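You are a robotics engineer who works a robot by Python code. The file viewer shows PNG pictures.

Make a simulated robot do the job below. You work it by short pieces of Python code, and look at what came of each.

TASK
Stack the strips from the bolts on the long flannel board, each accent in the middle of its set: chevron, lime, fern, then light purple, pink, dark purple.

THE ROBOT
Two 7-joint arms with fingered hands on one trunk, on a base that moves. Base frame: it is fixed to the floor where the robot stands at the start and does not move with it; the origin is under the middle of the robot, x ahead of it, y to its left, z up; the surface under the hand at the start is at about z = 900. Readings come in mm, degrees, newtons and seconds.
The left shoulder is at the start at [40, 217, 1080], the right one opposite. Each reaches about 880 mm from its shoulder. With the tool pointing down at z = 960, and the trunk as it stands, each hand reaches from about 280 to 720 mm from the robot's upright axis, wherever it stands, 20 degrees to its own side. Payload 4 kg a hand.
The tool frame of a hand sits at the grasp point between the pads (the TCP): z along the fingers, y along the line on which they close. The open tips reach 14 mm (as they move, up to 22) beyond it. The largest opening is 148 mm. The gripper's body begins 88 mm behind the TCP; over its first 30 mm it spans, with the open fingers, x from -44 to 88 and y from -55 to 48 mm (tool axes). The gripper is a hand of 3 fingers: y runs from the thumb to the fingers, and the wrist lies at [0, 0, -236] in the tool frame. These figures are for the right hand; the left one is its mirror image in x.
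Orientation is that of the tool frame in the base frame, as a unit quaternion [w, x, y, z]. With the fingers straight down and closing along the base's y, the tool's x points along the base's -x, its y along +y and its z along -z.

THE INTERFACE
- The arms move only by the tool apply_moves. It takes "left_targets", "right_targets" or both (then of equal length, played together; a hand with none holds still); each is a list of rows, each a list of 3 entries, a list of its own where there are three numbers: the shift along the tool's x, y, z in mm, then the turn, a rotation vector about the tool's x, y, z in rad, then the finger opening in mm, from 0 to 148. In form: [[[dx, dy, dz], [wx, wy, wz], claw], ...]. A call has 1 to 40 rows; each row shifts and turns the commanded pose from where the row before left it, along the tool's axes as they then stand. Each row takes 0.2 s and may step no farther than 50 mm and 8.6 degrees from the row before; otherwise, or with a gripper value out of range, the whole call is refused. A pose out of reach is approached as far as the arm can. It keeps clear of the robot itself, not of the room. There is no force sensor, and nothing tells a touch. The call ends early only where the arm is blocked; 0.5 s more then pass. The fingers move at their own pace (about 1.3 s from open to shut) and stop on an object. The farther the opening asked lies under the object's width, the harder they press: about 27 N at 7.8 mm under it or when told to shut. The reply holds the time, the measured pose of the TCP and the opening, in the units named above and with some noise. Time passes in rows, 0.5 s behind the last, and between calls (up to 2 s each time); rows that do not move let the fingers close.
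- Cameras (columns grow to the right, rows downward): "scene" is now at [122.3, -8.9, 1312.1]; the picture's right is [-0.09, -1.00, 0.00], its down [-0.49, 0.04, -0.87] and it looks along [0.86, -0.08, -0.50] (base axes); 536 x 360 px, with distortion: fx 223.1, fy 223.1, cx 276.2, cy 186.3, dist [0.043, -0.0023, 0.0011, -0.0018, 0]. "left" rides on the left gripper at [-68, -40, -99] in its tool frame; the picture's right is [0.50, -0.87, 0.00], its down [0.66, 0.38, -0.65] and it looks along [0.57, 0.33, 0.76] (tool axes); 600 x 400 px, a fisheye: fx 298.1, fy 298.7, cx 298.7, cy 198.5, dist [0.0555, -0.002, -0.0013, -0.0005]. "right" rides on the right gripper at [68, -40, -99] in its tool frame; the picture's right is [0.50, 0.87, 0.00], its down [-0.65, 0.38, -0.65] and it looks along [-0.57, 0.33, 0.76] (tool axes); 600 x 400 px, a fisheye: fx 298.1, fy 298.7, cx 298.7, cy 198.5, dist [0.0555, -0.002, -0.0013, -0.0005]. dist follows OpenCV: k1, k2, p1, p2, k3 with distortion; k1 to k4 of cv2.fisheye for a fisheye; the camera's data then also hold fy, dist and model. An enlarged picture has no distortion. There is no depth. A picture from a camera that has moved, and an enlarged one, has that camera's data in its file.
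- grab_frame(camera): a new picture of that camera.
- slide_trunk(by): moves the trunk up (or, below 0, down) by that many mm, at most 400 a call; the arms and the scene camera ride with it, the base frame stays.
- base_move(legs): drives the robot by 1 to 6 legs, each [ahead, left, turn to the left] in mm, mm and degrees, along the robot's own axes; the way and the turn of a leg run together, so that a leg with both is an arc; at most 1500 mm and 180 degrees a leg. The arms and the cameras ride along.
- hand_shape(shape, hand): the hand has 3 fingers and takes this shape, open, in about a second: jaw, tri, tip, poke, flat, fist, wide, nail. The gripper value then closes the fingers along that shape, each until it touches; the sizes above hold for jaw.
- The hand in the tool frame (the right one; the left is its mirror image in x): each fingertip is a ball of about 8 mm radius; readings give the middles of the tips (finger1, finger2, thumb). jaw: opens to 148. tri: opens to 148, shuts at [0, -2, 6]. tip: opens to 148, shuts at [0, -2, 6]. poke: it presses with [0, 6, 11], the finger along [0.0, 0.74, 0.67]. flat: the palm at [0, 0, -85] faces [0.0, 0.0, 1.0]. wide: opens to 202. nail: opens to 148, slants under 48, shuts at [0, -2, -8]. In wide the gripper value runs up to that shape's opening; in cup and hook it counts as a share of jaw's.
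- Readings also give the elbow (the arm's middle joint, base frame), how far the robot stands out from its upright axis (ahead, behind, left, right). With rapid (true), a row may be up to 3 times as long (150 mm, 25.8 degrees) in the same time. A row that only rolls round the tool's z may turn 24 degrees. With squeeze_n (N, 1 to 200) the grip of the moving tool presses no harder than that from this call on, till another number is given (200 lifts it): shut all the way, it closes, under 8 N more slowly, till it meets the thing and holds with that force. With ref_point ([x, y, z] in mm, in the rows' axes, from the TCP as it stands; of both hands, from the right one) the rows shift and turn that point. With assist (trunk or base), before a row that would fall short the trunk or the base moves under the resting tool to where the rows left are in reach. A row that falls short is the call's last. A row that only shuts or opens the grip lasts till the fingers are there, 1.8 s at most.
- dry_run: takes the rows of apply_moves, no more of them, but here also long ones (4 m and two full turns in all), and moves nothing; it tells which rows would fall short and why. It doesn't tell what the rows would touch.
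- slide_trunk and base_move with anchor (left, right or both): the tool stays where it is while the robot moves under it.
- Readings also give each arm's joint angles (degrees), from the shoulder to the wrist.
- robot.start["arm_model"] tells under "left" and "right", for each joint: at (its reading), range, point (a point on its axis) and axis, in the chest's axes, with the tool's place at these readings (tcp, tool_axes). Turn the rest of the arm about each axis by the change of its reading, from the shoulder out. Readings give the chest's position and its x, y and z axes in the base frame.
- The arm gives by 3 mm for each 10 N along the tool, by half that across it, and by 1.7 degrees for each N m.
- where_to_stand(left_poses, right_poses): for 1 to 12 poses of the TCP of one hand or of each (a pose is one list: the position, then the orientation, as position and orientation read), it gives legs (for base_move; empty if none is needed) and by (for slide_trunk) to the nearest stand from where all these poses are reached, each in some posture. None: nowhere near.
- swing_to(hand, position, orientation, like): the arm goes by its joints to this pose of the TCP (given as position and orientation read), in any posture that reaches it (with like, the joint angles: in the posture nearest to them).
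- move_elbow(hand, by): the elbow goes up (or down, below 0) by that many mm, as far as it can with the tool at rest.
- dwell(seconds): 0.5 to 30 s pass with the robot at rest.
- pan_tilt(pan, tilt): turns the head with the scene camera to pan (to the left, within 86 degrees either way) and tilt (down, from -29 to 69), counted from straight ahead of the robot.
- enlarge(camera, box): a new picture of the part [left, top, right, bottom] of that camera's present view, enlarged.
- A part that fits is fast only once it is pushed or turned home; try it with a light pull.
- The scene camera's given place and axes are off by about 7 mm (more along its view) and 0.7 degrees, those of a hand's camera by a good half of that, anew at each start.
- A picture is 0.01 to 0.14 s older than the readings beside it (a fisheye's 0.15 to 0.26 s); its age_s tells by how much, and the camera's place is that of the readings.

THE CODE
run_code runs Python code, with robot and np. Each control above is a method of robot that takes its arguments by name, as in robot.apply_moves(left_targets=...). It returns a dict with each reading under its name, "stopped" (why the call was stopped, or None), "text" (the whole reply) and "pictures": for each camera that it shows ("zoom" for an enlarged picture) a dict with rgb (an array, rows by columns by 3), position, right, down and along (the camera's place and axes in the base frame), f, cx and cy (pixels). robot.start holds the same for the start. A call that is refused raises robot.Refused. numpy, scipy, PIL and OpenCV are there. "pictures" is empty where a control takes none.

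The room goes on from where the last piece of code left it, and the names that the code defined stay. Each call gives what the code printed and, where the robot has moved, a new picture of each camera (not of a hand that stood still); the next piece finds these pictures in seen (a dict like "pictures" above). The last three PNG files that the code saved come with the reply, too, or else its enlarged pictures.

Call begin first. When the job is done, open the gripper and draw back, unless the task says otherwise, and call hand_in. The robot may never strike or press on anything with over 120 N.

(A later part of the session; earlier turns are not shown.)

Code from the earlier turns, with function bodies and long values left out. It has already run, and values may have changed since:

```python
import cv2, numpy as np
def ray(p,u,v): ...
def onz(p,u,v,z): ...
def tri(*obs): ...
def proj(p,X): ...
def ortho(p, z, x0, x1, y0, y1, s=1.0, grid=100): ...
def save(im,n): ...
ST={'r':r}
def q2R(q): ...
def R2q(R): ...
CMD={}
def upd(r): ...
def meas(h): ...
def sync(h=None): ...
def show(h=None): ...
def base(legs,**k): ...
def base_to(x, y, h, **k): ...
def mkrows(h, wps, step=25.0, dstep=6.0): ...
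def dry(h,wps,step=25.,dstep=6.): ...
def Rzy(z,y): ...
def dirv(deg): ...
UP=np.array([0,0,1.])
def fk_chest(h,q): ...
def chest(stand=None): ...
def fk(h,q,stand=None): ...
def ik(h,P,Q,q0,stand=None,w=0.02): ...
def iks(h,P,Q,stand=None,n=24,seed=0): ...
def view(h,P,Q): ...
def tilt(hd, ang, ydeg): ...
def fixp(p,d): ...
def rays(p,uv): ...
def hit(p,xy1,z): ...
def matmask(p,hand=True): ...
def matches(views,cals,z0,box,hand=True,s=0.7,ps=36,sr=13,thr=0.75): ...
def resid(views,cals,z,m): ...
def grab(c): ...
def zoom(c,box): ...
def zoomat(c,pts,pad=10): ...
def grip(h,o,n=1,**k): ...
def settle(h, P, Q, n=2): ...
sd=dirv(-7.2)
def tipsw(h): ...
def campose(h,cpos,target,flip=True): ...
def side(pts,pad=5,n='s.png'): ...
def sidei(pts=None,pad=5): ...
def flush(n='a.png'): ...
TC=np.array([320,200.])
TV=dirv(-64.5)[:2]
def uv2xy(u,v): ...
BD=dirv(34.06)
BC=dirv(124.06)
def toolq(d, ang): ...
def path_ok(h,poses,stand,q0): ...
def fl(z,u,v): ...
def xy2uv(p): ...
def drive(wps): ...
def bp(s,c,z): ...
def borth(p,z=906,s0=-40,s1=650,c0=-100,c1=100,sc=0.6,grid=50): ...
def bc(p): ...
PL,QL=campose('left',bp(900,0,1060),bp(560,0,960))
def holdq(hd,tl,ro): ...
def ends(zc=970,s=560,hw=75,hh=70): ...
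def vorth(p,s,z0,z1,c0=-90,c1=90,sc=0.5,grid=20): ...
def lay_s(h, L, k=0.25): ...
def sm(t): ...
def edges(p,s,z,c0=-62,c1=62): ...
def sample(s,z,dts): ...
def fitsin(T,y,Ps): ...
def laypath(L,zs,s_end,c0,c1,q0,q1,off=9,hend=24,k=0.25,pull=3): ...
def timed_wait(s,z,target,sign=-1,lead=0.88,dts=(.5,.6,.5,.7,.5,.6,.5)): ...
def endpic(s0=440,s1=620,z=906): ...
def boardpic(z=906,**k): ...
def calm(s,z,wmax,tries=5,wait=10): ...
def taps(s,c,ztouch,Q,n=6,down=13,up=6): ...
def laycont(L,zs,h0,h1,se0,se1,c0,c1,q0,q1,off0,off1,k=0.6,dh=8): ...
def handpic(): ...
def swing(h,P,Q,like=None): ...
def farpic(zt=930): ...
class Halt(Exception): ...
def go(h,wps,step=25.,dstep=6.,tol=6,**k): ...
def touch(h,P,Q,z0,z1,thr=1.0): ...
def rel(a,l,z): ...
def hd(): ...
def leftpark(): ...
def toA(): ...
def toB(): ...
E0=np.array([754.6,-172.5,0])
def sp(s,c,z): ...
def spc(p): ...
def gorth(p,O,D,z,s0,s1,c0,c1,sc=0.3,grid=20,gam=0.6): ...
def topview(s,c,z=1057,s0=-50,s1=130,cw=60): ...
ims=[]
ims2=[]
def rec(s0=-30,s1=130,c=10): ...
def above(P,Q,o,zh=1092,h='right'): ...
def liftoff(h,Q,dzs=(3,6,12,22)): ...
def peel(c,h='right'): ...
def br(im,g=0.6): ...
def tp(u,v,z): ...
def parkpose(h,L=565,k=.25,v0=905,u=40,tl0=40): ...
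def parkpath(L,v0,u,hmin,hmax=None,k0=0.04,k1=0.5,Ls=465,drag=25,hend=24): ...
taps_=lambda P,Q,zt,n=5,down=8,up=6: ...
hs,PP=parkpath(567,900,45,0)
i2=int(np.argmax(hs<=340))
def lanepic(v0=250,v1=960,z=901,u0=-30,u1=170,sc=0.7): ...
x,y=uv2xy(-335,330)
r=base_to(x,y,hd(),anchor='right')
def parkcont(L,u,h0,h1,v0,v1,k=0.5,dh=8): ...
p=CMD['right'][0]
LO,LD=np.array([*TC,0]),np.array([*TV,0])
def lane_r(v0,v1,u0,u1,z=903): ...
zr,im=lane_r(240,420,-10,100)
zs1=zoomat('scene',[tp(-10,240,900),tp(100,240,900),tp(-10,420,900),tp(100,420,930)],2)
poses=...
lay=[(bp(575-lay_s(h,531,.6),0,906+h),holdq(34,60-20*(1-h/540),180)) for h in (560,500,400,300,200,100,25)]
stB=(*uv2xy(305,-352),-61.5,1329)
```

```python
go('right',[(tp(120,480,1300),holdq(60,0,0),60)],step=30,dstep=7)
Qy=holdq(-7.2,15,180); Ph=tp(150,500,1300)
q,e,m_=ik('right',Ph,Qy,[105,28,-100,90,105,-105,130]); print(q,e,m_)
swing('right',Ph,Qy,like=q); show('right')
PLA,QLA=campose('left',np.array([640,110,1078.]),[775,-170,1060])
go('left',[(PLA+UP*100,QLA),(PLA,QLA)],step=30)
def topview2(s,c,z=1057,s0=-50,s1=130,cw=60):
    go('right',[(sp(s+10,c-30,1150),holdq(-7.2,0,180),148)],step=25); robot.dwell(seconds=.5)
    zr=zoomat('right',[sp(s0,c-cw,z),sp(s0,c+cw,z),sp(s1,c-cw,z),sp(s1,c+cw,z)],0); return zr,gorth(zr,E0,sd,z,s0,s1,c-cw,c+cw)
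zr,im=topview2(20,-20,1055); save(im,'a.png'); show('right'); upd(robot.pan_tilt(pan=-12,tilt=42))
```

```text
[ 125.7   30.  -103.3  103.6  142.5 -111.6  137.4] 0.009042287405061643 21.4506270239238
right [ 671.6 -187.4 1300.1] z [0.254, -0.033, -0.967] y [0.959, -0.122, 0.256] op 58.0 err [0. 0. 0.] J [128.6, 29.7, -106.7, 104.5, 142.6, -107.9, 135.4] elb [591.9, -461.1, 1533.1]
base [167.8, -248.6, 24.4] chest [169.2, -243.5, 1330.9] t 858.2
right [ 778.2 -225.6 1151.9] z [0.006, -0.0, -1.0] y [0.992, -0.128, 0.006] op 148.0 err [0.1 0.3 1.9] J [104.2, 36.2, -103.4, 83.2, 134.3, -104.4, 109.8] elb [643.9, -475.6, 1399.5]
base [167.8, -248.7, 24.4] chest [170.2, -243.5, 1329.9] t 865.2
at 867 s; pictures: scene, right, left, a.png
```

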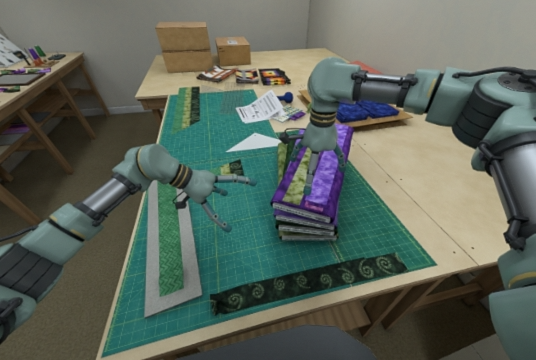

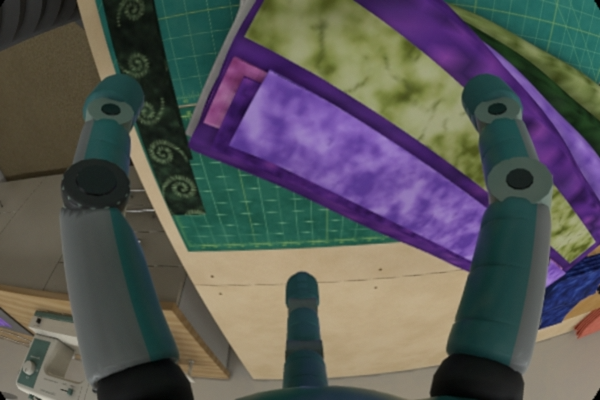

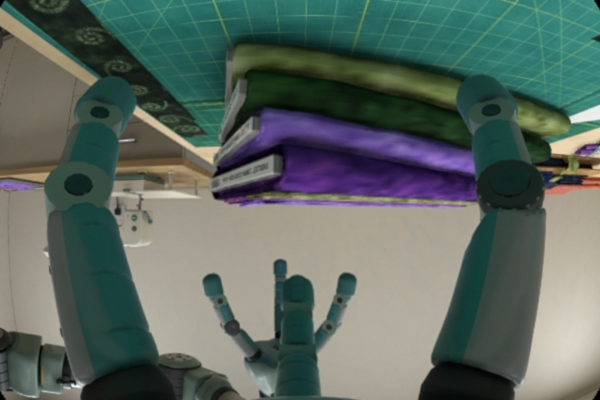

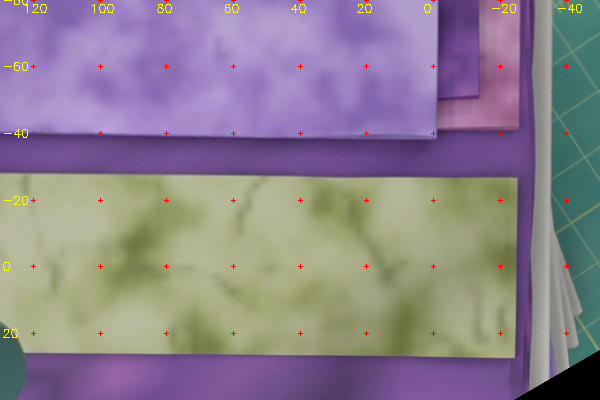

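```python
def fpose(s,c,zb,tl,r=22.,hdg=-7.2,frame=None):
    # pose with the middle between the two finger balls at (s,c,zb)
    Q_=holdq(hdg,tl,180); return (frame or sp)(s,c,zb)-Q_.apply([0,r/2,6]),Q_
for tl in (-20,-28):
    mm,q2=path_ok('right',[fpose(-7,0,1100,tl),fpose(-7,0,1063,tl),fpose(42,0,1063,tl),fpose(42,0,1063,0)],None,ST['r']['right_joint angles']); print(tl,round(mm),q2[1],q2[2],q2[3])
```

```text
-20 11 [  91.3   25.7 -100.8   62.5  149.  -108.5  101. ] [  89.6   19.   -99.7   40.6  152.5 -117.5   92. ] [ 92.1  28.5 -99.1  73.6 124.6 -99.5 106.8]
-28 -4 [  85.7   22.2  -90.7   49.4  156.1 -124.5  103.6] [  85.8    8.   -88.3   11.1  156.4 -137.5   89. ] [  84.    28.6  -83.4   73.6  120.5 -112.3  112.7]
at 867 s; pictures: none, as the robot has not moved
```

```python
def rec(s0=-45,s1=105,c=0):
    z=zoomat('left',[sp(s0,c+30,1045),sp(s1,c+30,1045),sp(s0,c-30,1045),sp(40,c,1100)],3)['rgb'][::-1,::-1]; H=z.shape[0]
    ims.append(br(cv2.resize(z[int(H*.25):int(H*.70)],(600,270)),.7)); ims2.append(br(cv2.resize(zoom('right',[160,50,480,274])['rgb'],(386,270)),.7))
Pf,Qf=fpose(-7,0,1063,-20); above(Pf,Qf,28,zh=Pf[2]+18)
zt=touch('right',Pf,Qf,round(Pf[2])+3,Pf[2]-4,thr=1.0); print(tipsw('right')); rec()
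dzf=zt-Pf[2]
for s_ in (10,38):
    go('right',[fpose(s_,0,1063+dzf,-20)],step=3); print(meas('right')[0]-CMD['right'][0],ST['r']['right_fingertips']); rec()
flush()
```

```text
tips [[19.2, 11.2, 6.2], [-19.2, 10.7, 6.0], [0.5, -22.2, 6.2]]
1075.0 0.3; 1074.0 0.9; 1073.0 0.1; 1072.0 0.7; 1071.0 1.5; 
[[ 751.3 -152.7 1062.8]
 [ 746.1 -190.7 1063.2]
 [ 717.9 -167.3 1074.4]]
[-0.   1.1  2.4] [[19.2, 11.2, 6.2], [-18.5, 12.2, 6.2], [0.5, -22.2, 6.2]]
[1.3 1.2 1.6] [[19.2, 11.2, 6.2], [-18.5, 12.2, 6.2], [0.5, -22.2, 6.2]]
at 879 s; pictures: scene, right, a.png
```

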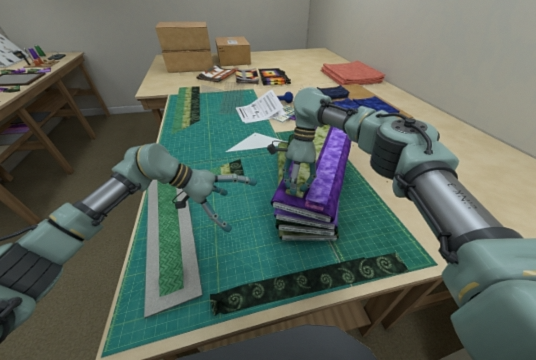

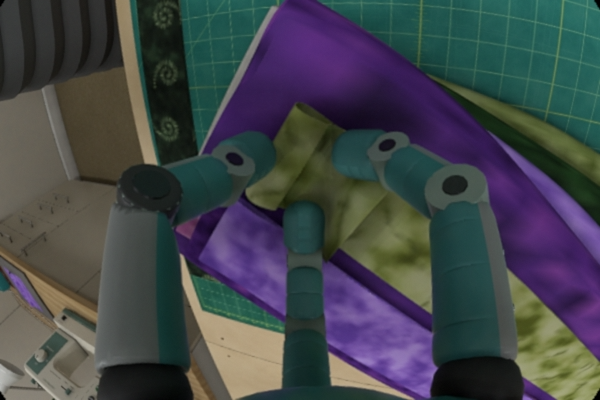

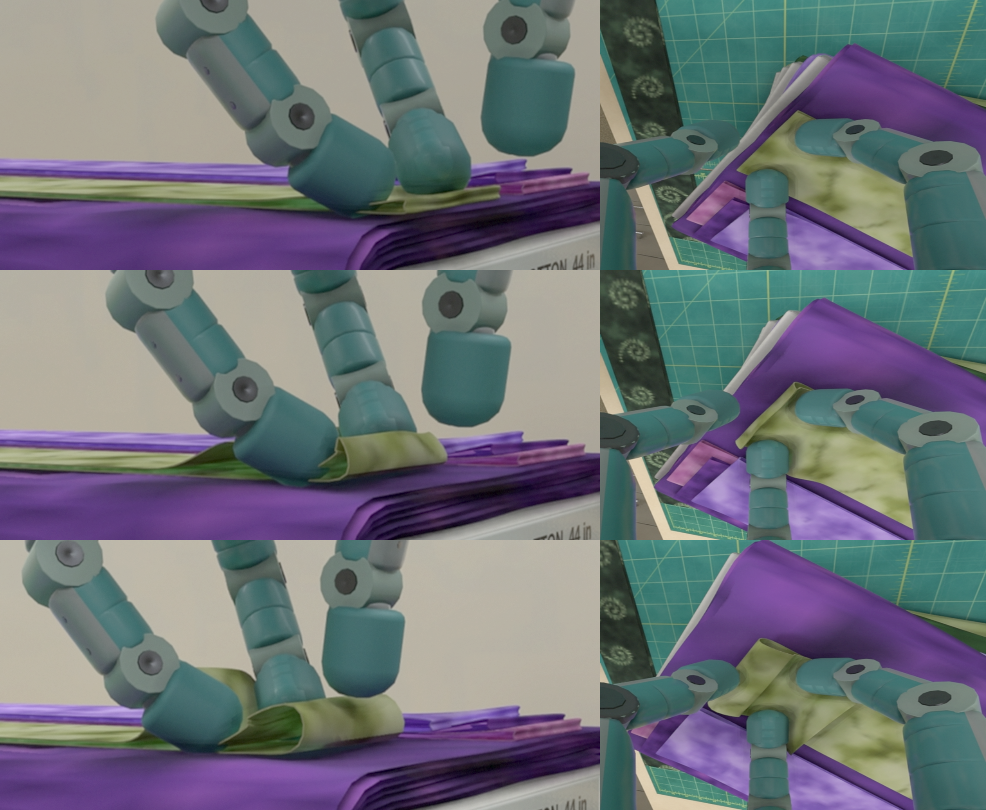

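```python
zr=zoom('right',[220,80,420,280]); save(br(zr['rgb'],.7),'a.png'); print([spc(t_) for t_ in tipsw('right')])
save(gorth(zr,E0,sd,1063,-20,80,-45,45,sc=0.2,grid=10),'b.png')
zl=zoomat('left',[sp(-10,30,1045),sp(70,30,1045),sp(0,-30,1045),sp(30,0,1085)],3); save(br(zl['rgb'][::-1,::-1],.7),'c.png')
```

```text
[array([  39.2,   20.6, 1062.9]), array([  40.1,  -17.1, 1062.5]), array([   7.9,    1.9, 1074.6])]
at 879 s; pictures: a.png, b.png, c.png
```

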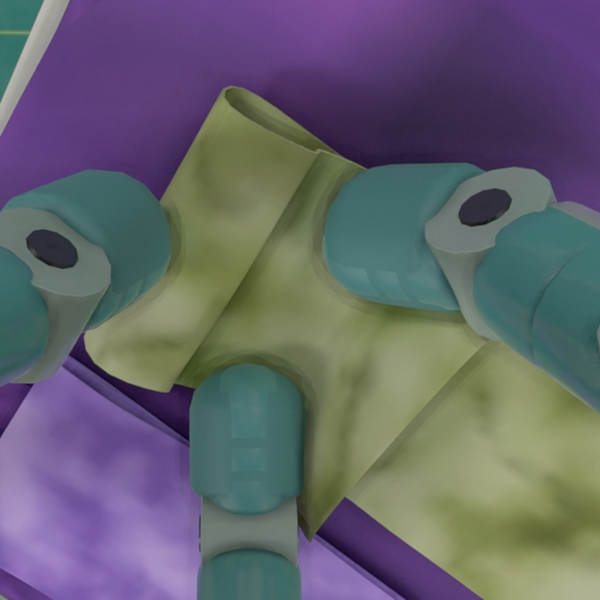

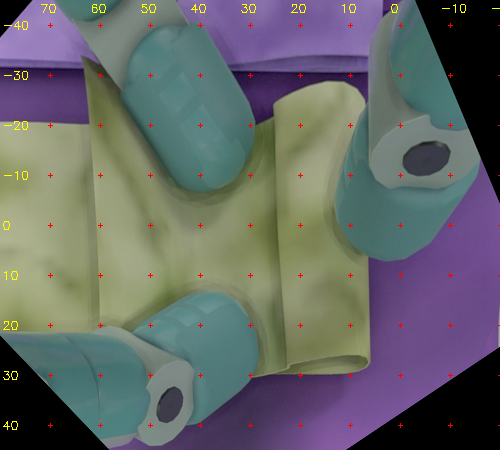

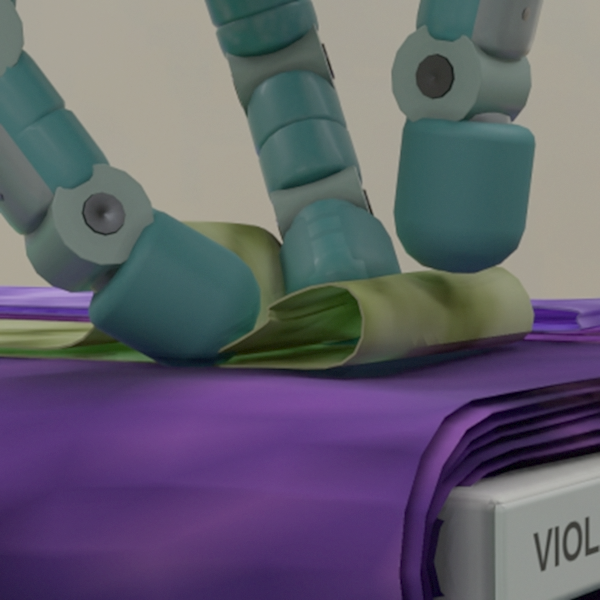

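```python
zb=1063+dzf
# open while still leaning, then level the hand about the fingers
go('right',[(*fpose(39,1,zb+0.5,-18,r=28),40,2)]); grip('right',40,1); print([spc(t_) for t_ in tipsw('right')])
go('right',[fpose(39,1,zb+1,-3,r=28)],dstep=3); print([spc(t_) for t_ in tipsw('right')]); rec()
go('right',[fpose(39,1,zb+4,0,r=28),fpose(46,1,zb+4,0,r=28),fpose(46,1,zb+0.5,0,r=28)],step=2); print([spc(t_) for t_ in tipsw('right')],meas('right')[0]-CMD['right'][0]); rec()
flush()
```

```text
[array([  39.4,   26.8, 1064.9]), array([  39.5,  -22.8, 1063.7]), array([  -0.4,    2.5, 1077.6])]
[array([  38.6,   25.1, 1065. ]), array([  38.1,  -24.4, 1064. ]), array([  -3.3,    0.8, 1067.3])]
[array([  45.5,   25.9, 1065.6]), array([  45.2,  -23.6, 1064.7]), array([   3.6,    1.5, 1065.7])] [-0.3  0.2  2.8]
at 885 s; pictures: scene, right, a.png
```

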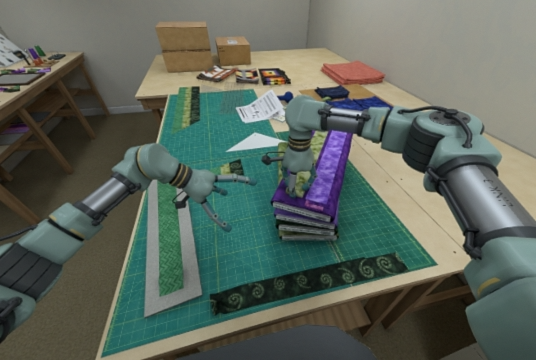

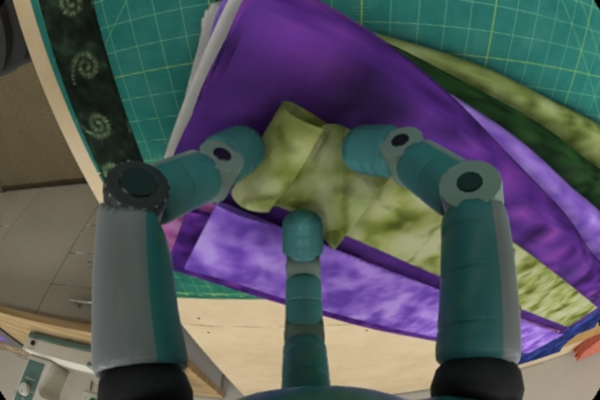

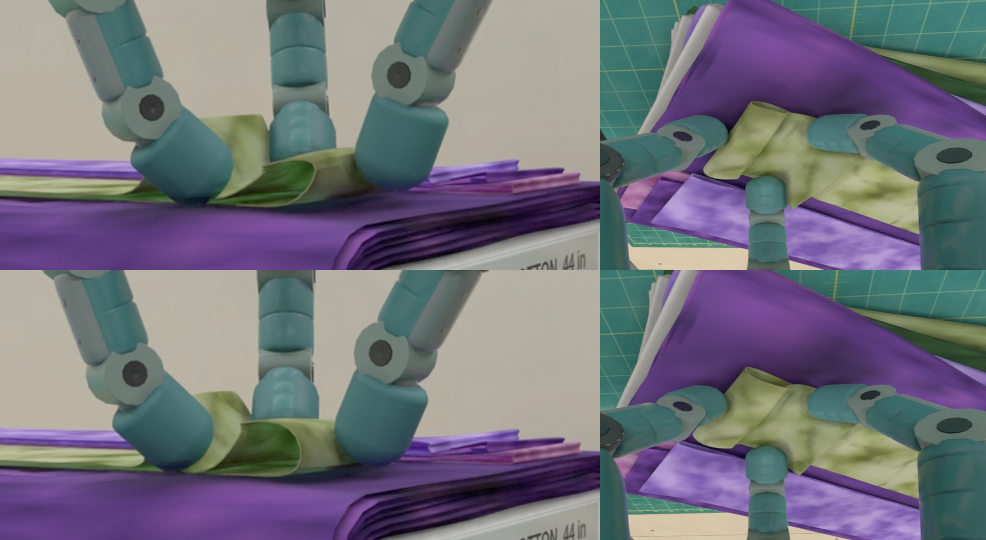

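```python
Pf,Qf=CMD['right']; go('right',[(Pf+UP*1.8,Qf)])
r=grip('right',0,5); print(meas('right')[0],r['right_opening'],r['right_fingertips']); rec()
liftoff('right',Qf); rec(); go('right',[(CMD['right'][0]+UP*25+sd*8,Qf)],step=6); rec(); flush()
save(br(zoom('right',[220,80,420,280])['rgb'],.7),'b.png')
```

```text
[ 786.2 -175.9 1071.9] 0.0 [[8.3, 5.2, 9.4], [-10.5, 6.2, 6.8], [0.7, -8.3, 7.9]]
[ 786.7 -174.2 1092.9] 0.0 [[7.0, 5.5, 6.6], [-8.0, 6.3, 7.7], [-0.6, -6.0, 7.5]]
at 892 s; pictures: scene, right, a.png, b.png
```

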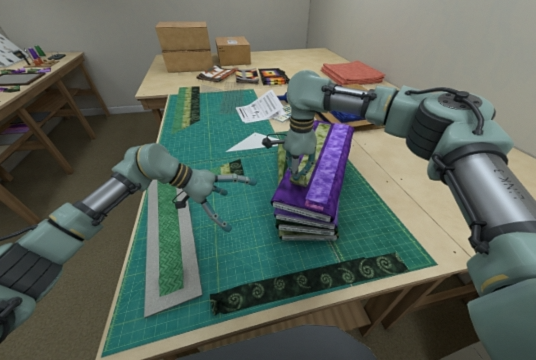

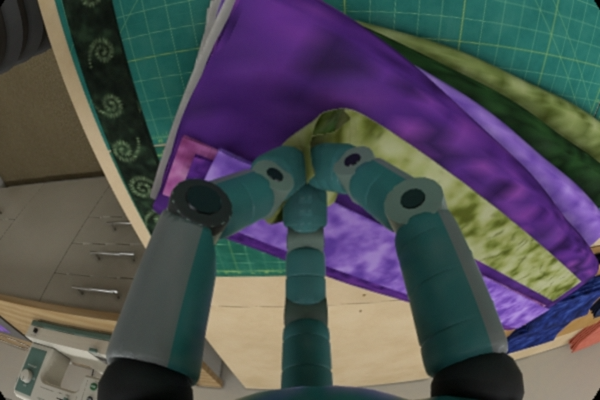

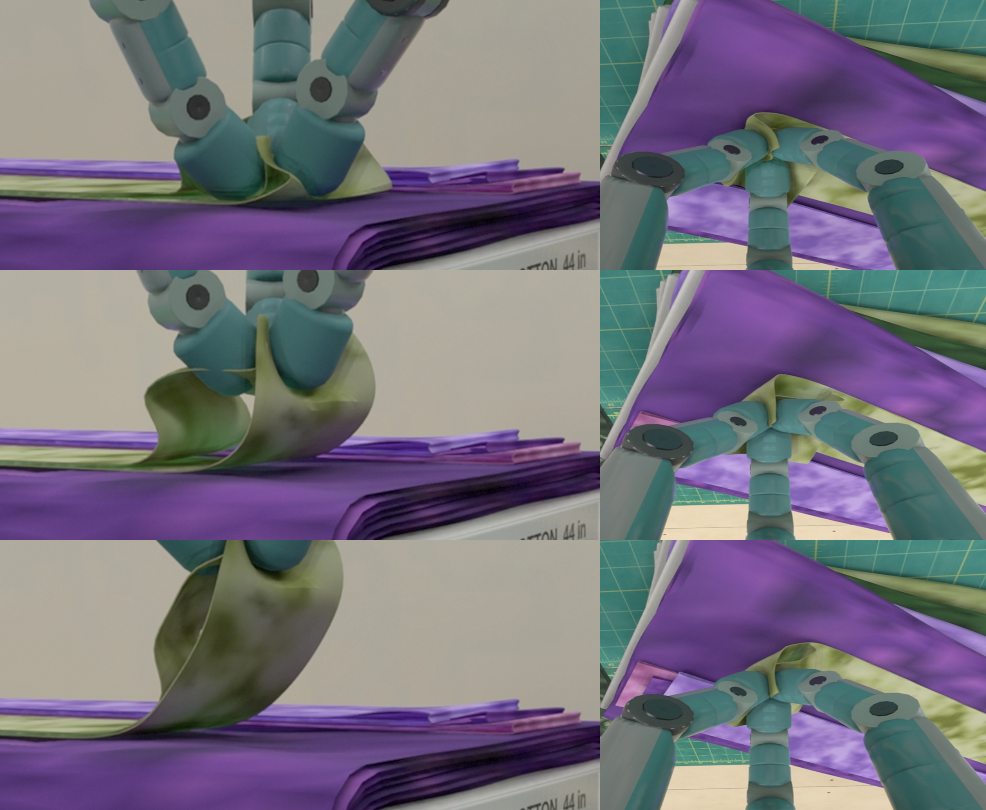

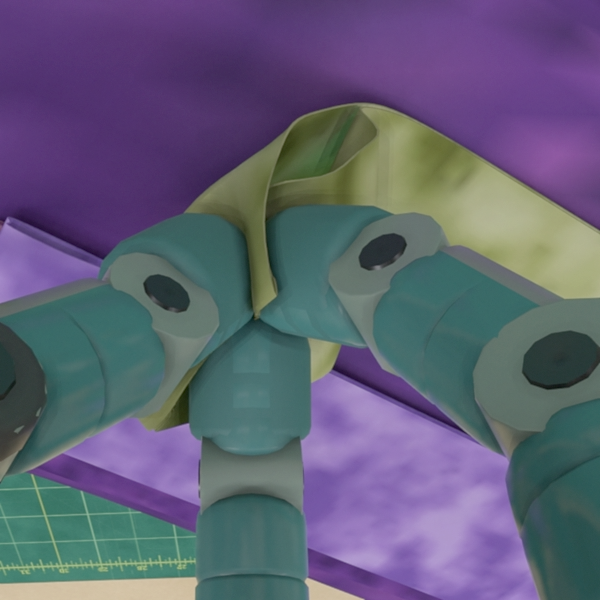

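```python
def peel2(c):
    W=[(sp(60,c,1250),holdq(-7.2,0,180)),(sp(115,c,1410),holdq(-7.2,32,180)),(sp(170,c,1620),holdq(-7.2,70,180))]
    go('right',W,step=10,dstep=3)
def hangpic():
    upd(robot.pan_tilt(pan=-15,tilt=15)); p=meas('right')[0]
    PL2,QL2=campose('left',np.array([640,120,1280.]),[p[0],p[1],1250]); go('left',[(PL2,QL2)]); robot.dwell(seconds=2)
    a=zoomat('scene',[p+[0,70,-430],p+[0,-60,-600]],5); b=zoomat('left',[p+[50,50,-430],p+[-50,-50,-600]],5)
    A=np.zeros((600,536,3),np.uint8); A[:357]=br(a['rgb'],.8); save(np.hstack([br(b['rgb'][::-1,::-1],.8),A]),'a.png'); return a,b
peel2(0); show('right'); a,b=hangpic()
```

```text
right [ 925.  -191.8 1620.9] z [0.932, -0.116, -0.344] y [0.342, -0.038, 0.939] op 0.0 err [1.7 2.  0.9] J [130.4, 14.1, -96.4, 48.1, 86.2, -100.2, 87.6] elb [565.3, -367.9, 1559.7]
base [167.8, -248.6, 24.4] chest [170.2, -243.8, 1328.1] t 904.0
at 910 s; pictures: scene, right, left, a.png
```

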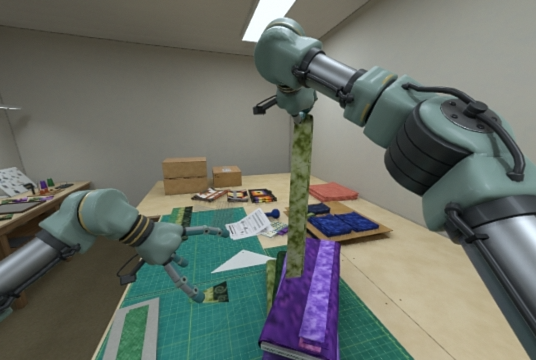

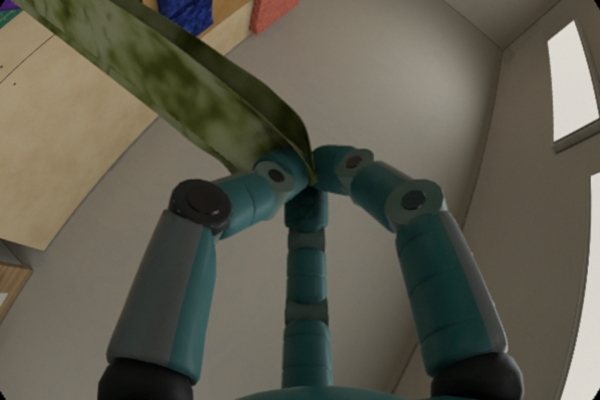

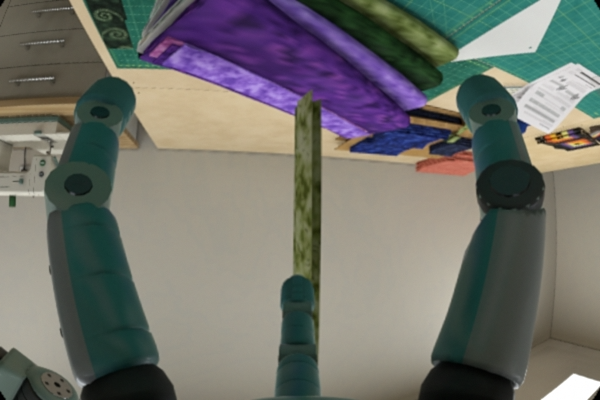

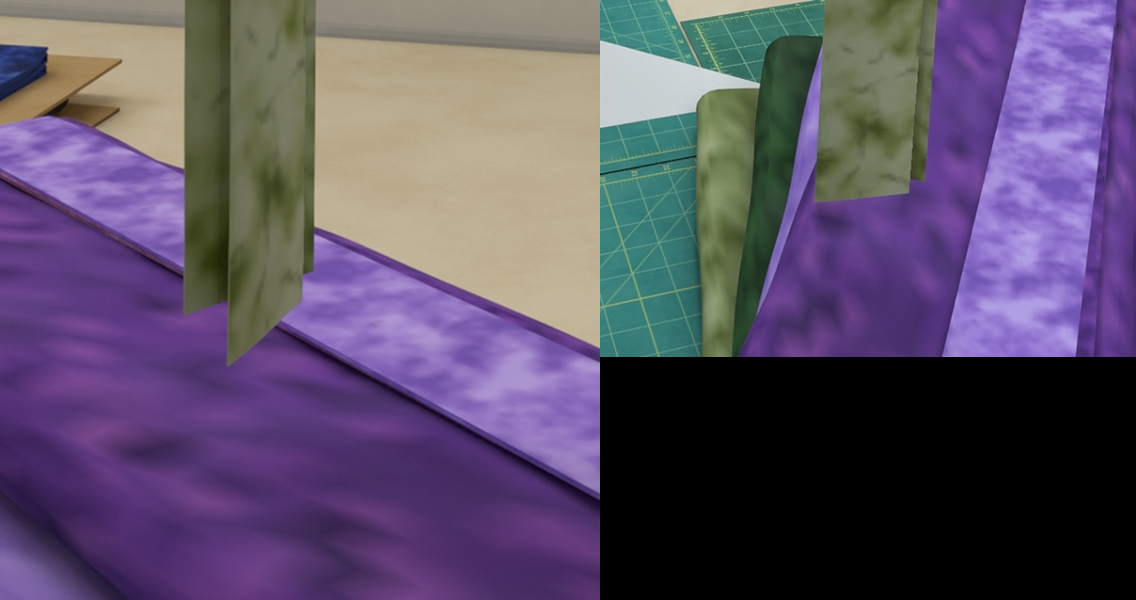

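```python
print(tri((a,216,201),fl(b,228,366)),tri((a,309,192),fl(b,302,300)),tri((a,325,181),fl(b,314,271)))
def carryB(ro=180,zc=1610):
    leftpark(); go('right',[(rel(550,-100,zc),holdq(hd(),65,ro))],step=10,dstep=2.5); upd(robot.pan_tilt(pan=10,tilt=48)); toB()
    go('left',[(PL+UP*90,QL),(PL,QL)],step=30)
carryB()
Q1=holdq(34,60,180); P1=bp(555,0,1475)
go('right',[(bp(500,-30,1560),holdq(20,62,180)),(P1,Q1)],step=10,dstep=2.5); settle('right',P1,Q1); show('right'); robot.dwell(seconds=2)
a,b,im=ends(950,560,70,60); save(im,'a.png')
```

```text
(array([ 924.6, -157.1, 1094.2]), [1.3, 1.3]) (array([ 941.6, -206.5, 1093.4]), [1.6, 1.6]) (array([ 944.1, -214.9, 1099.7]), [1.7, 1.7])
at [ 307.  -353.9] [444.7, 651.6, -61.4] 937.4
right [ 902.5  393.5 1475. ] z [0.718, 0.487, -0.498] y [0.413, 0.277, 0.867] op 0.0 err [-0.3 -0.8  0. ] J [102.5, -8.5, -52.3, 67.4, 126.5, -81.5, 9.7] elb [509.1, 242.7, 1426.9]
base [444.7, 651.5, -61.4] chest [451.3, 643.5, 1329.7] t 951.9
at 954 s; pictures: scene, right, left, a.png
```

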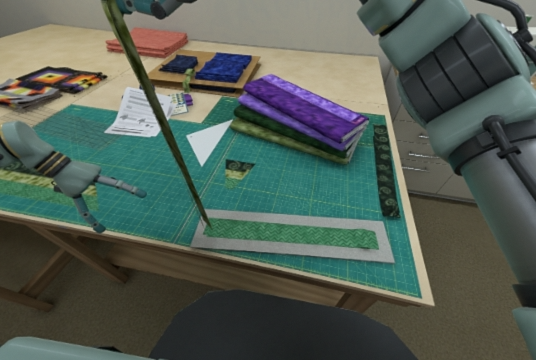

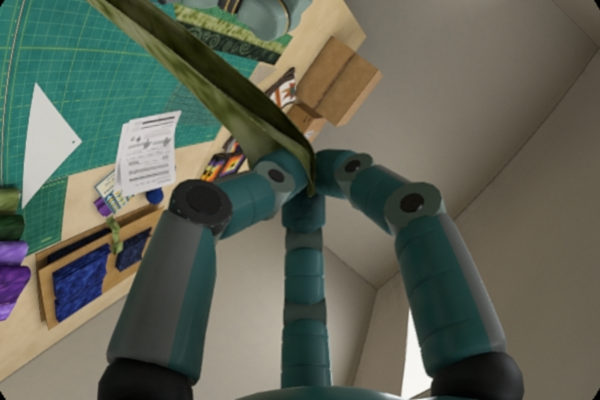

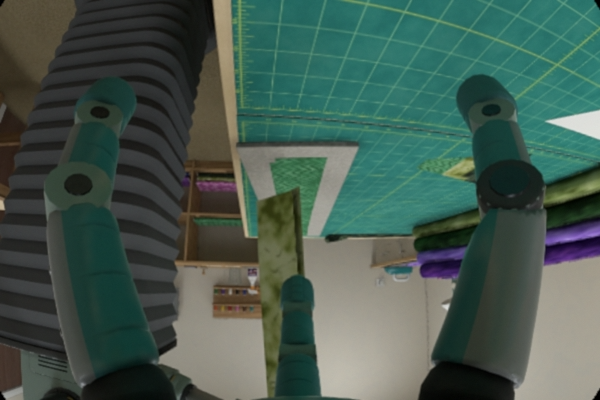

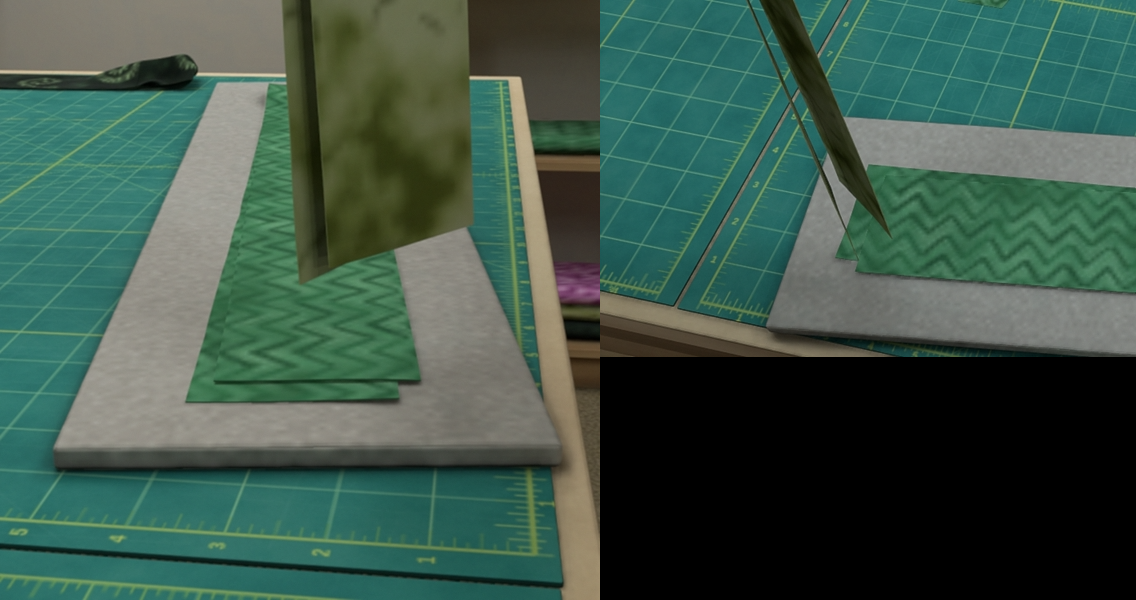

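```python
print(bc(tri((a,290,235),(b,599-456,599-240))[0]) , bc(tri((a,243,180),fl(b,302,283))[0]))
zt=907.5+528
go('right',[(bp(545,-4,zt+15),Q1)],step=4)
taps(545,-4,zt,Q1,n=6,down=12,up=7); robot.dwell(seconds=2)
a,b,im=ends(935,555,55,40); save(im,'a.png')
```

```text
[532.3  39.3 950.4] [568.7  -3.1 945.1]
at 967 s; pictures: scene, right, a.png
```

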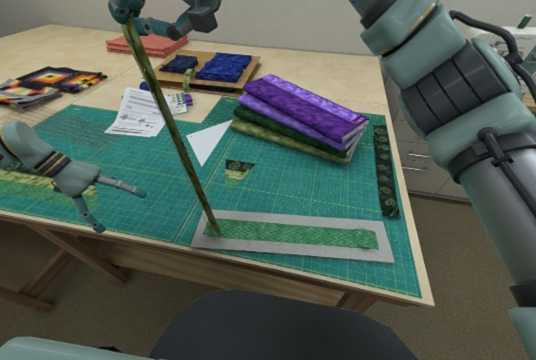

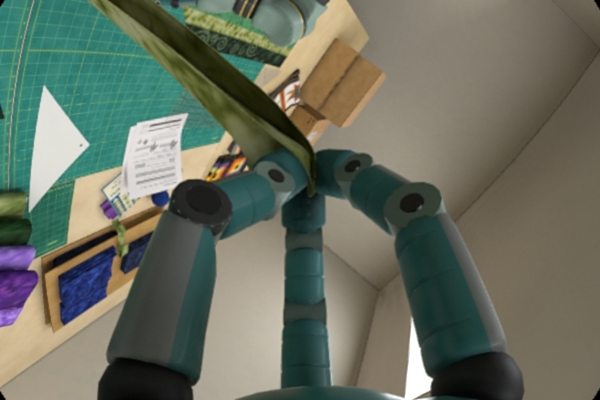

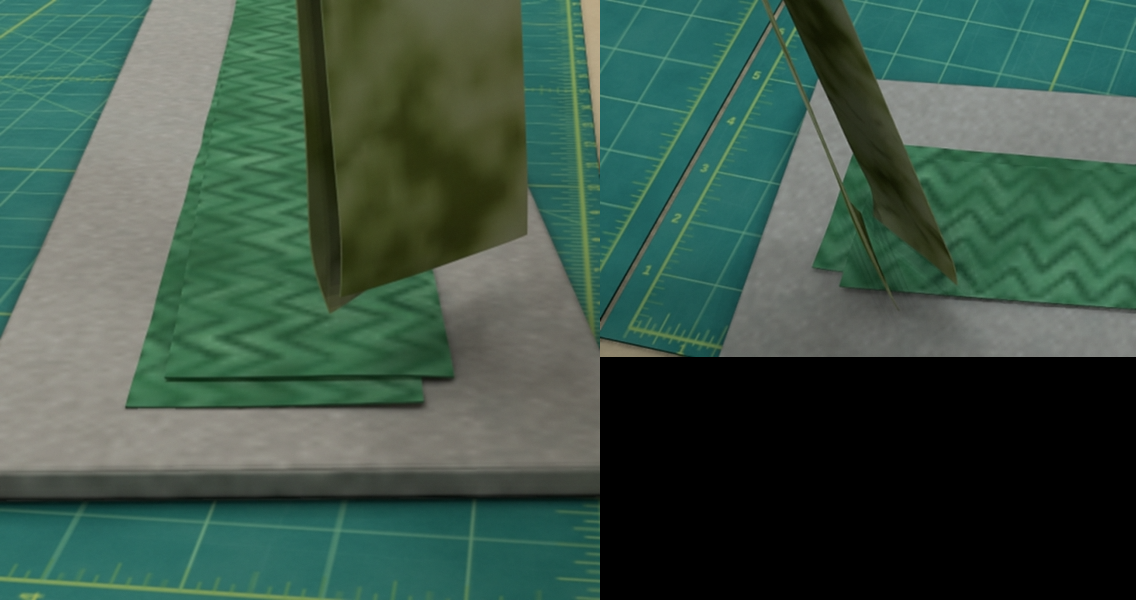

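```python
P1=bp(550,-10,1470); go('right',[(P1,Q1)],step=4); upd(robot.pan_tilt(pan=25,tilt=25))
def grippic():
    p=meas('right')[0]; z=zoomat('scene',[p+BD*45+UP*35,p-BD*55-UP*70],3)['rgb']; z2=zoom('right',[200,80,420,260])['rgb']
    return np.hstack([br(cv2.resize(z,(450,300)),.7),br(cv2.resize(z2,(367,300)),.6)])
o=[]
for ro in (180,155,205):
    go('right',[(P1,holdq(34,60,ro))],dstep=1.5); robot.dwell(seconds=2)
    v=[]
    for k in range(3): v.append(vorth(grab('left'),555,925,975,-70,80)); robot.dwell(seconds=.5)
    o.append(np.hstack([grippic(),np.vstack(v)]))
save(np.vstack(o),'a.png')
```

```text
at 993 s; pictures: scene, right, a.png
```

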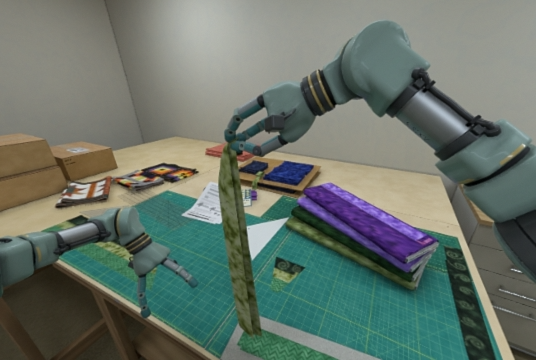

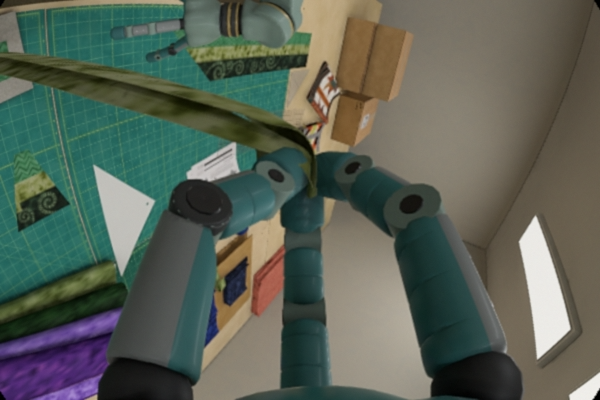

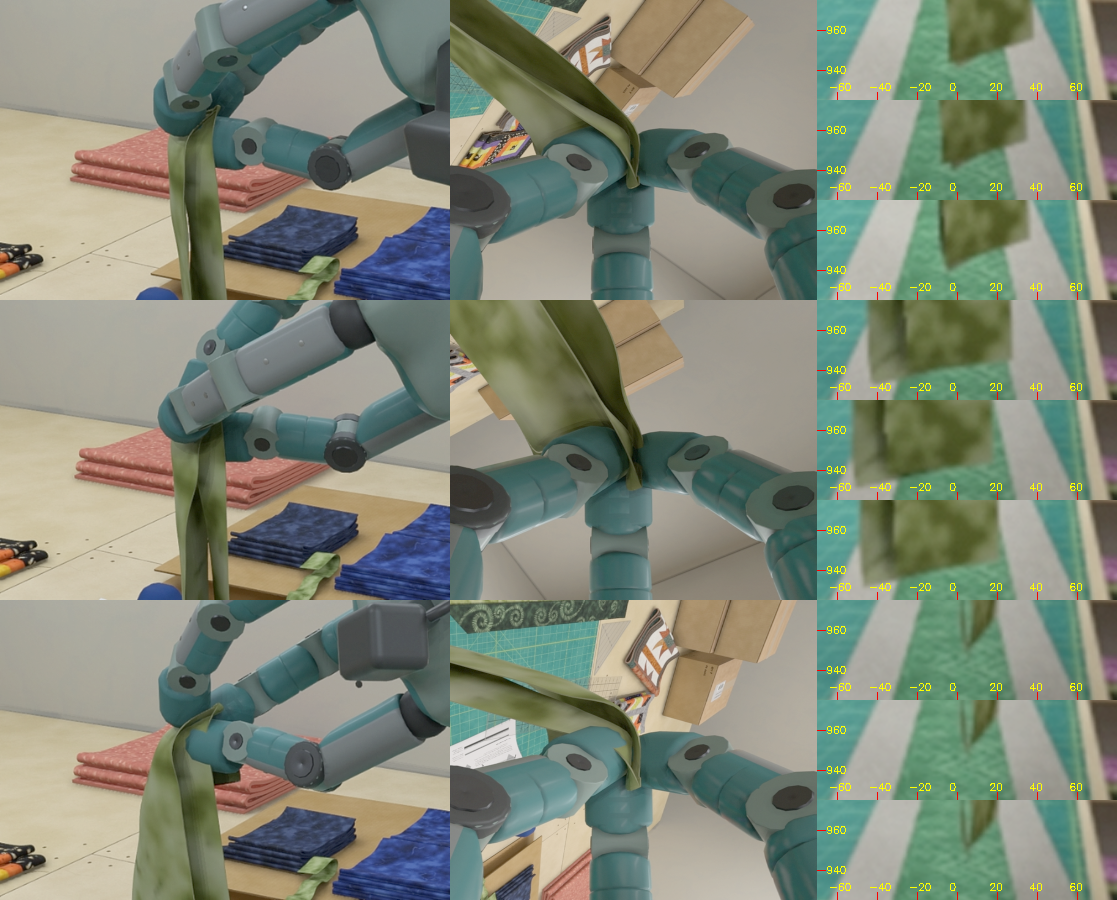

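```python
def tryholds(lst,P1,s=555,z0=925):
    o=[]
    for q_ in lst:
        go('right',[(P1,holdq(*q_))],dstep=1.2); robot.dwell(seconds=2); v=[]
        for k in range(4): v.append(vorth(grab('left'),s,z0,z0+55,-70,70)); robot.dwell(seconds=.5)
        o.append(np.hstack(v))
    save(np.vstack(o),'a.png')
tryholds([(-2,60,180),(8,60,168),(8,40,168)],P1)
show('right')
```

```text
right [ 903.5  384.5 1468.8] z [0.636, 0.096, -0.766] y [0.713, 0.308, 0.63] op 0.0 err [-0.7  1.3 -1.2] J [120.9, -12.7, -67.9, 59.3, 129.5, -91.8, 27.5] elb [508.7, 300.3, 1519.9]
base [444.7, 651.5, -61.4] chest [451.3, 643.9, 1329.5] t 1014.3
at 1018 s; pictures: scene, right, a.png
```

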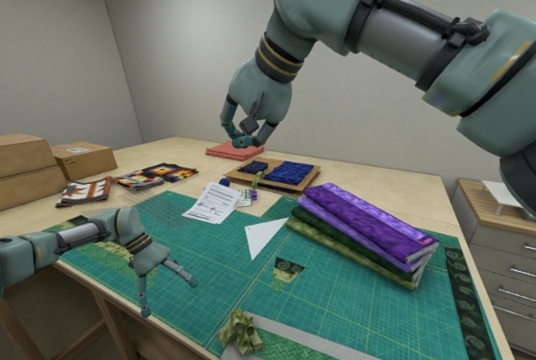

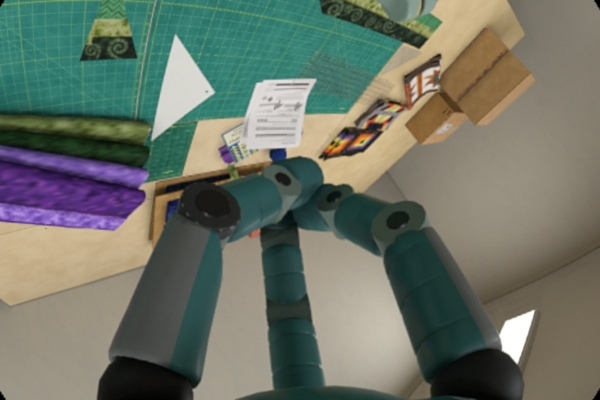

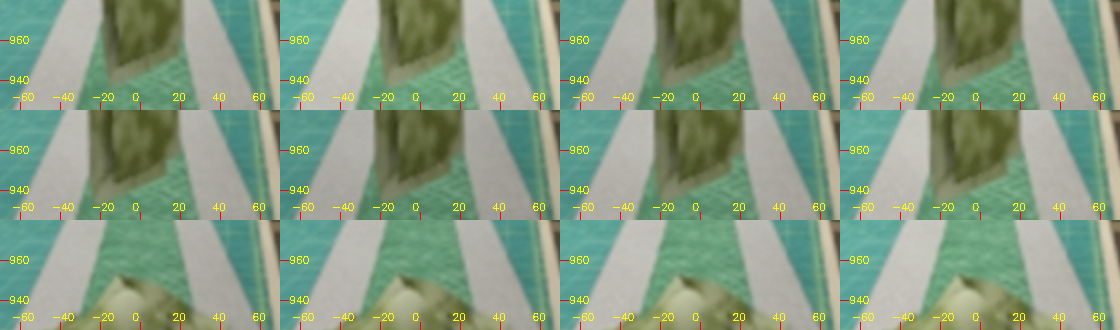

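```python
print(ST['r']['right_fingertips'],ST['r']['right_opening'])
grip('right',60); upd(robot.pan_tilt(pan=25,tilt=52)); robot.dwell(seconds=.5)
box=[bp(480,-80,905),bp(640,-80,905),bp(480,90,905),bp(640,90,905),bp(560,0,970)]
a=zoomat('scene',box,0); b=zoomat('left',box,0); save(br(a['rgb'],.8),'a.png'); save(br(b['rgb'][::-1,::-1],.8),'b.png')
```

```text
[[-9.5, 6.6, 0.0], [-11.1, -9.1, 5.5], [-0.2, -0.7, 3.6]] 0.0
at 1023 s; pictures: scene, right, a.png, b.png
```

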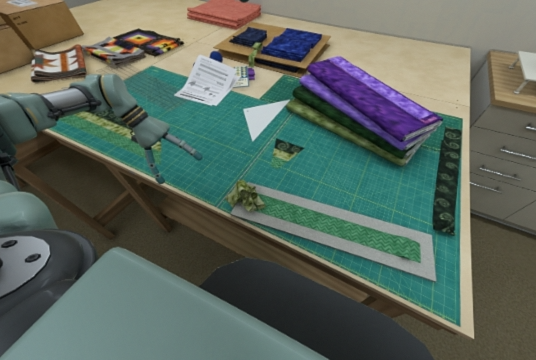

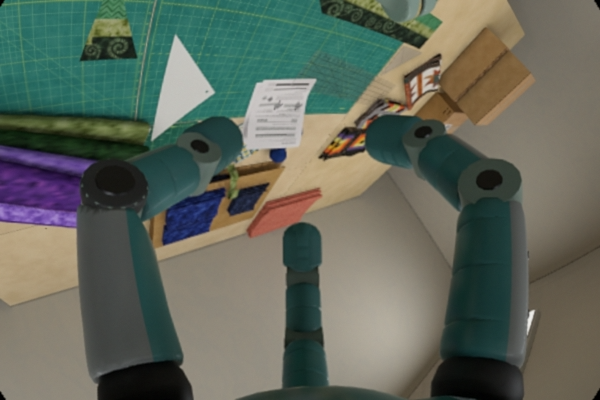

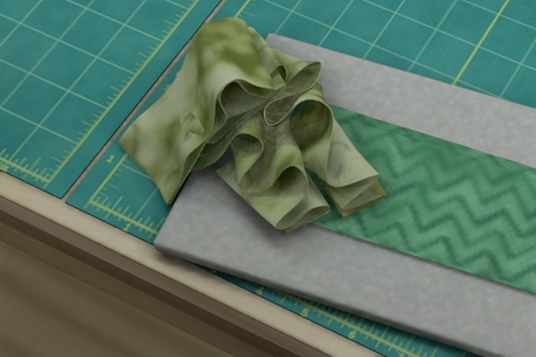

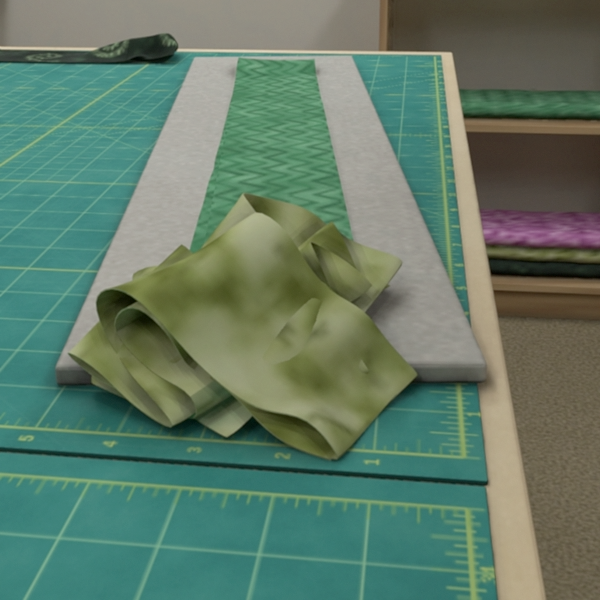

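```python
K1=tri((a,120,141),fl(b,337,457)); K2=tri((a,167,204),fl(b,416,374)); print(K1,K2,bc(K1[0]),bc(K2[0]),np.linalg.norm(K1[0]-K2[0]))
print(bc(tri((a,213,19),fl(b,98,297))[0]), bc(tri((a,240,80),fl(b,262,213))[0]))
Pv,Qv=campose('left',bp(800,-110,990),bp(600,10,930)); print(Pv,(Pv+Qv.apply([[71,41,6],[-71,41,6],[0,-82,6]]))[:,2])
go('left',[(Pv,Qv)],step=15); robot.dwell(seconds=.5)
c=zoomat('left',[bp(560,-60,900),bp(640,-40,900),bp(600,80,900),bp(580,0,965)],3); save(br(c['rgb'][::-1,::-1],.8),'b.png')
```

```text
(array([967. , 458.2, 902.4]), [0.5, 0.5]) (array([917. , 458.1, 906.9]), [1.1, 1.1]) [644.   16.9 902.4] [602.5  44.9 906.9] 50.26432085145518
[617.5 -50.6 938.3] [580.8  -5.  954.4]
[1046.2  434.5  953.7] [995.5 925.4 925.4]
at 1027 s; pictures: scene, left, b.png
```

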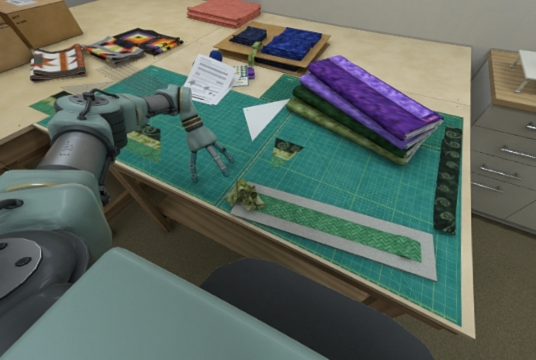

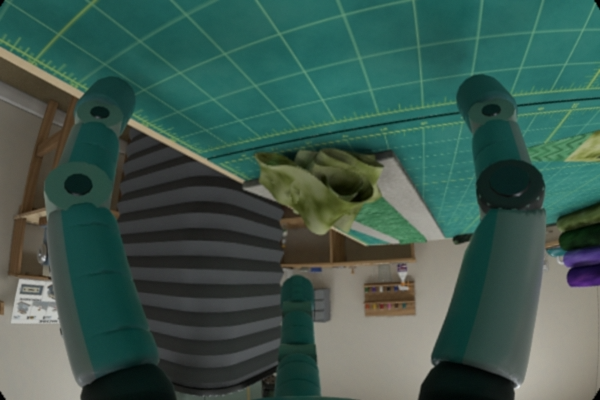

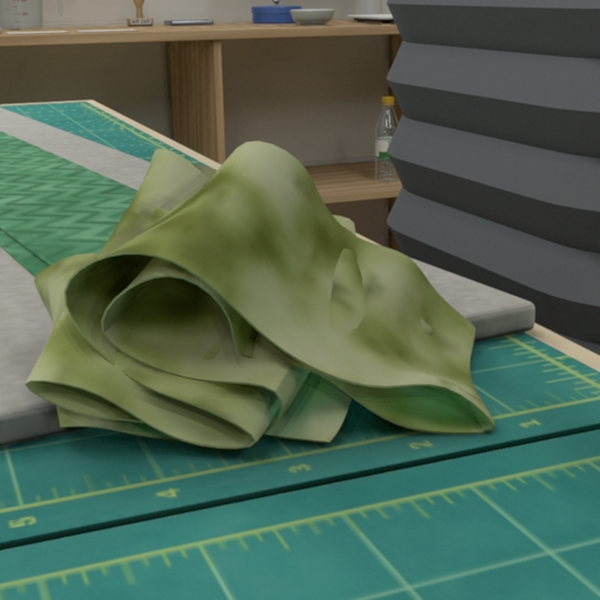

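```python
go('left',[(PL,QL)],step=20)
go('right',[(bp(420,-40,1350),holdq(8,25,170))],step=25)
x,y=uv2xy(560,-352); r=base_to(x,y,hd(),anchor='left'); show()
fd=0.62*BD+0.78*BC; hf=np.degrees(np.arctan2(fd[1],fd[0])); print(hf)
RG=bp(599,-28,946)
for h_,ro in [(hf,180),(hf,0)]:
    Qg=holdq(h_,0,ro); mm,q2=path_ok('right',[(RG+UP*150,Qg),(RG-UP*10,Qg)],None,ST['r']['right_joint angles']); print(h_,ro,round(mm),q2[0],q2[-1])
upd(robot.pan_tilt(pan=0,tilt=58))
```

```text
left [1087.7  521.2 1019.6] z [-0.45, -0.308, -0.838] y [-0.832, 0.485, 0.269] op 147.9 err [0. 0. 0.] J [73.0, 71.3, -89.8, 116.8, -95.1, 62.7, 55.0] elb [1245.4, 863.0, 1284.3]
right [1042.1  394.  1349.5] z [0.422, 0.067, -0.904] y [0.857, 0.296, 0.422] op 59.1 err [0. 0. 0.] J [111.7, 1.7, -76.0, 75.4, 135.3, -100.5, 30.5] elb [683.9, 332.8, 1467.1]
base [676.4, 758.4, -61.6] chest [679.8, 751.3, 1324.3] t 1036.9
85.57980175165699
85.57980175165699 180 25 [  86.     2.6  -83.5   90.5  126.1 -118.6  -19.5] [  67.5    1.9  -87.2   83.6  102.2 -108.5  -30.9]
85.57980175165699 0 10 [ 118.    -6.3 -127.    90.5  141.8  -64.1  126.4] [ 100.   -11.7 -137.1   83.6  124.7  -50.9  128.3]
at 1038 s; pictures: scene, right, left
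```

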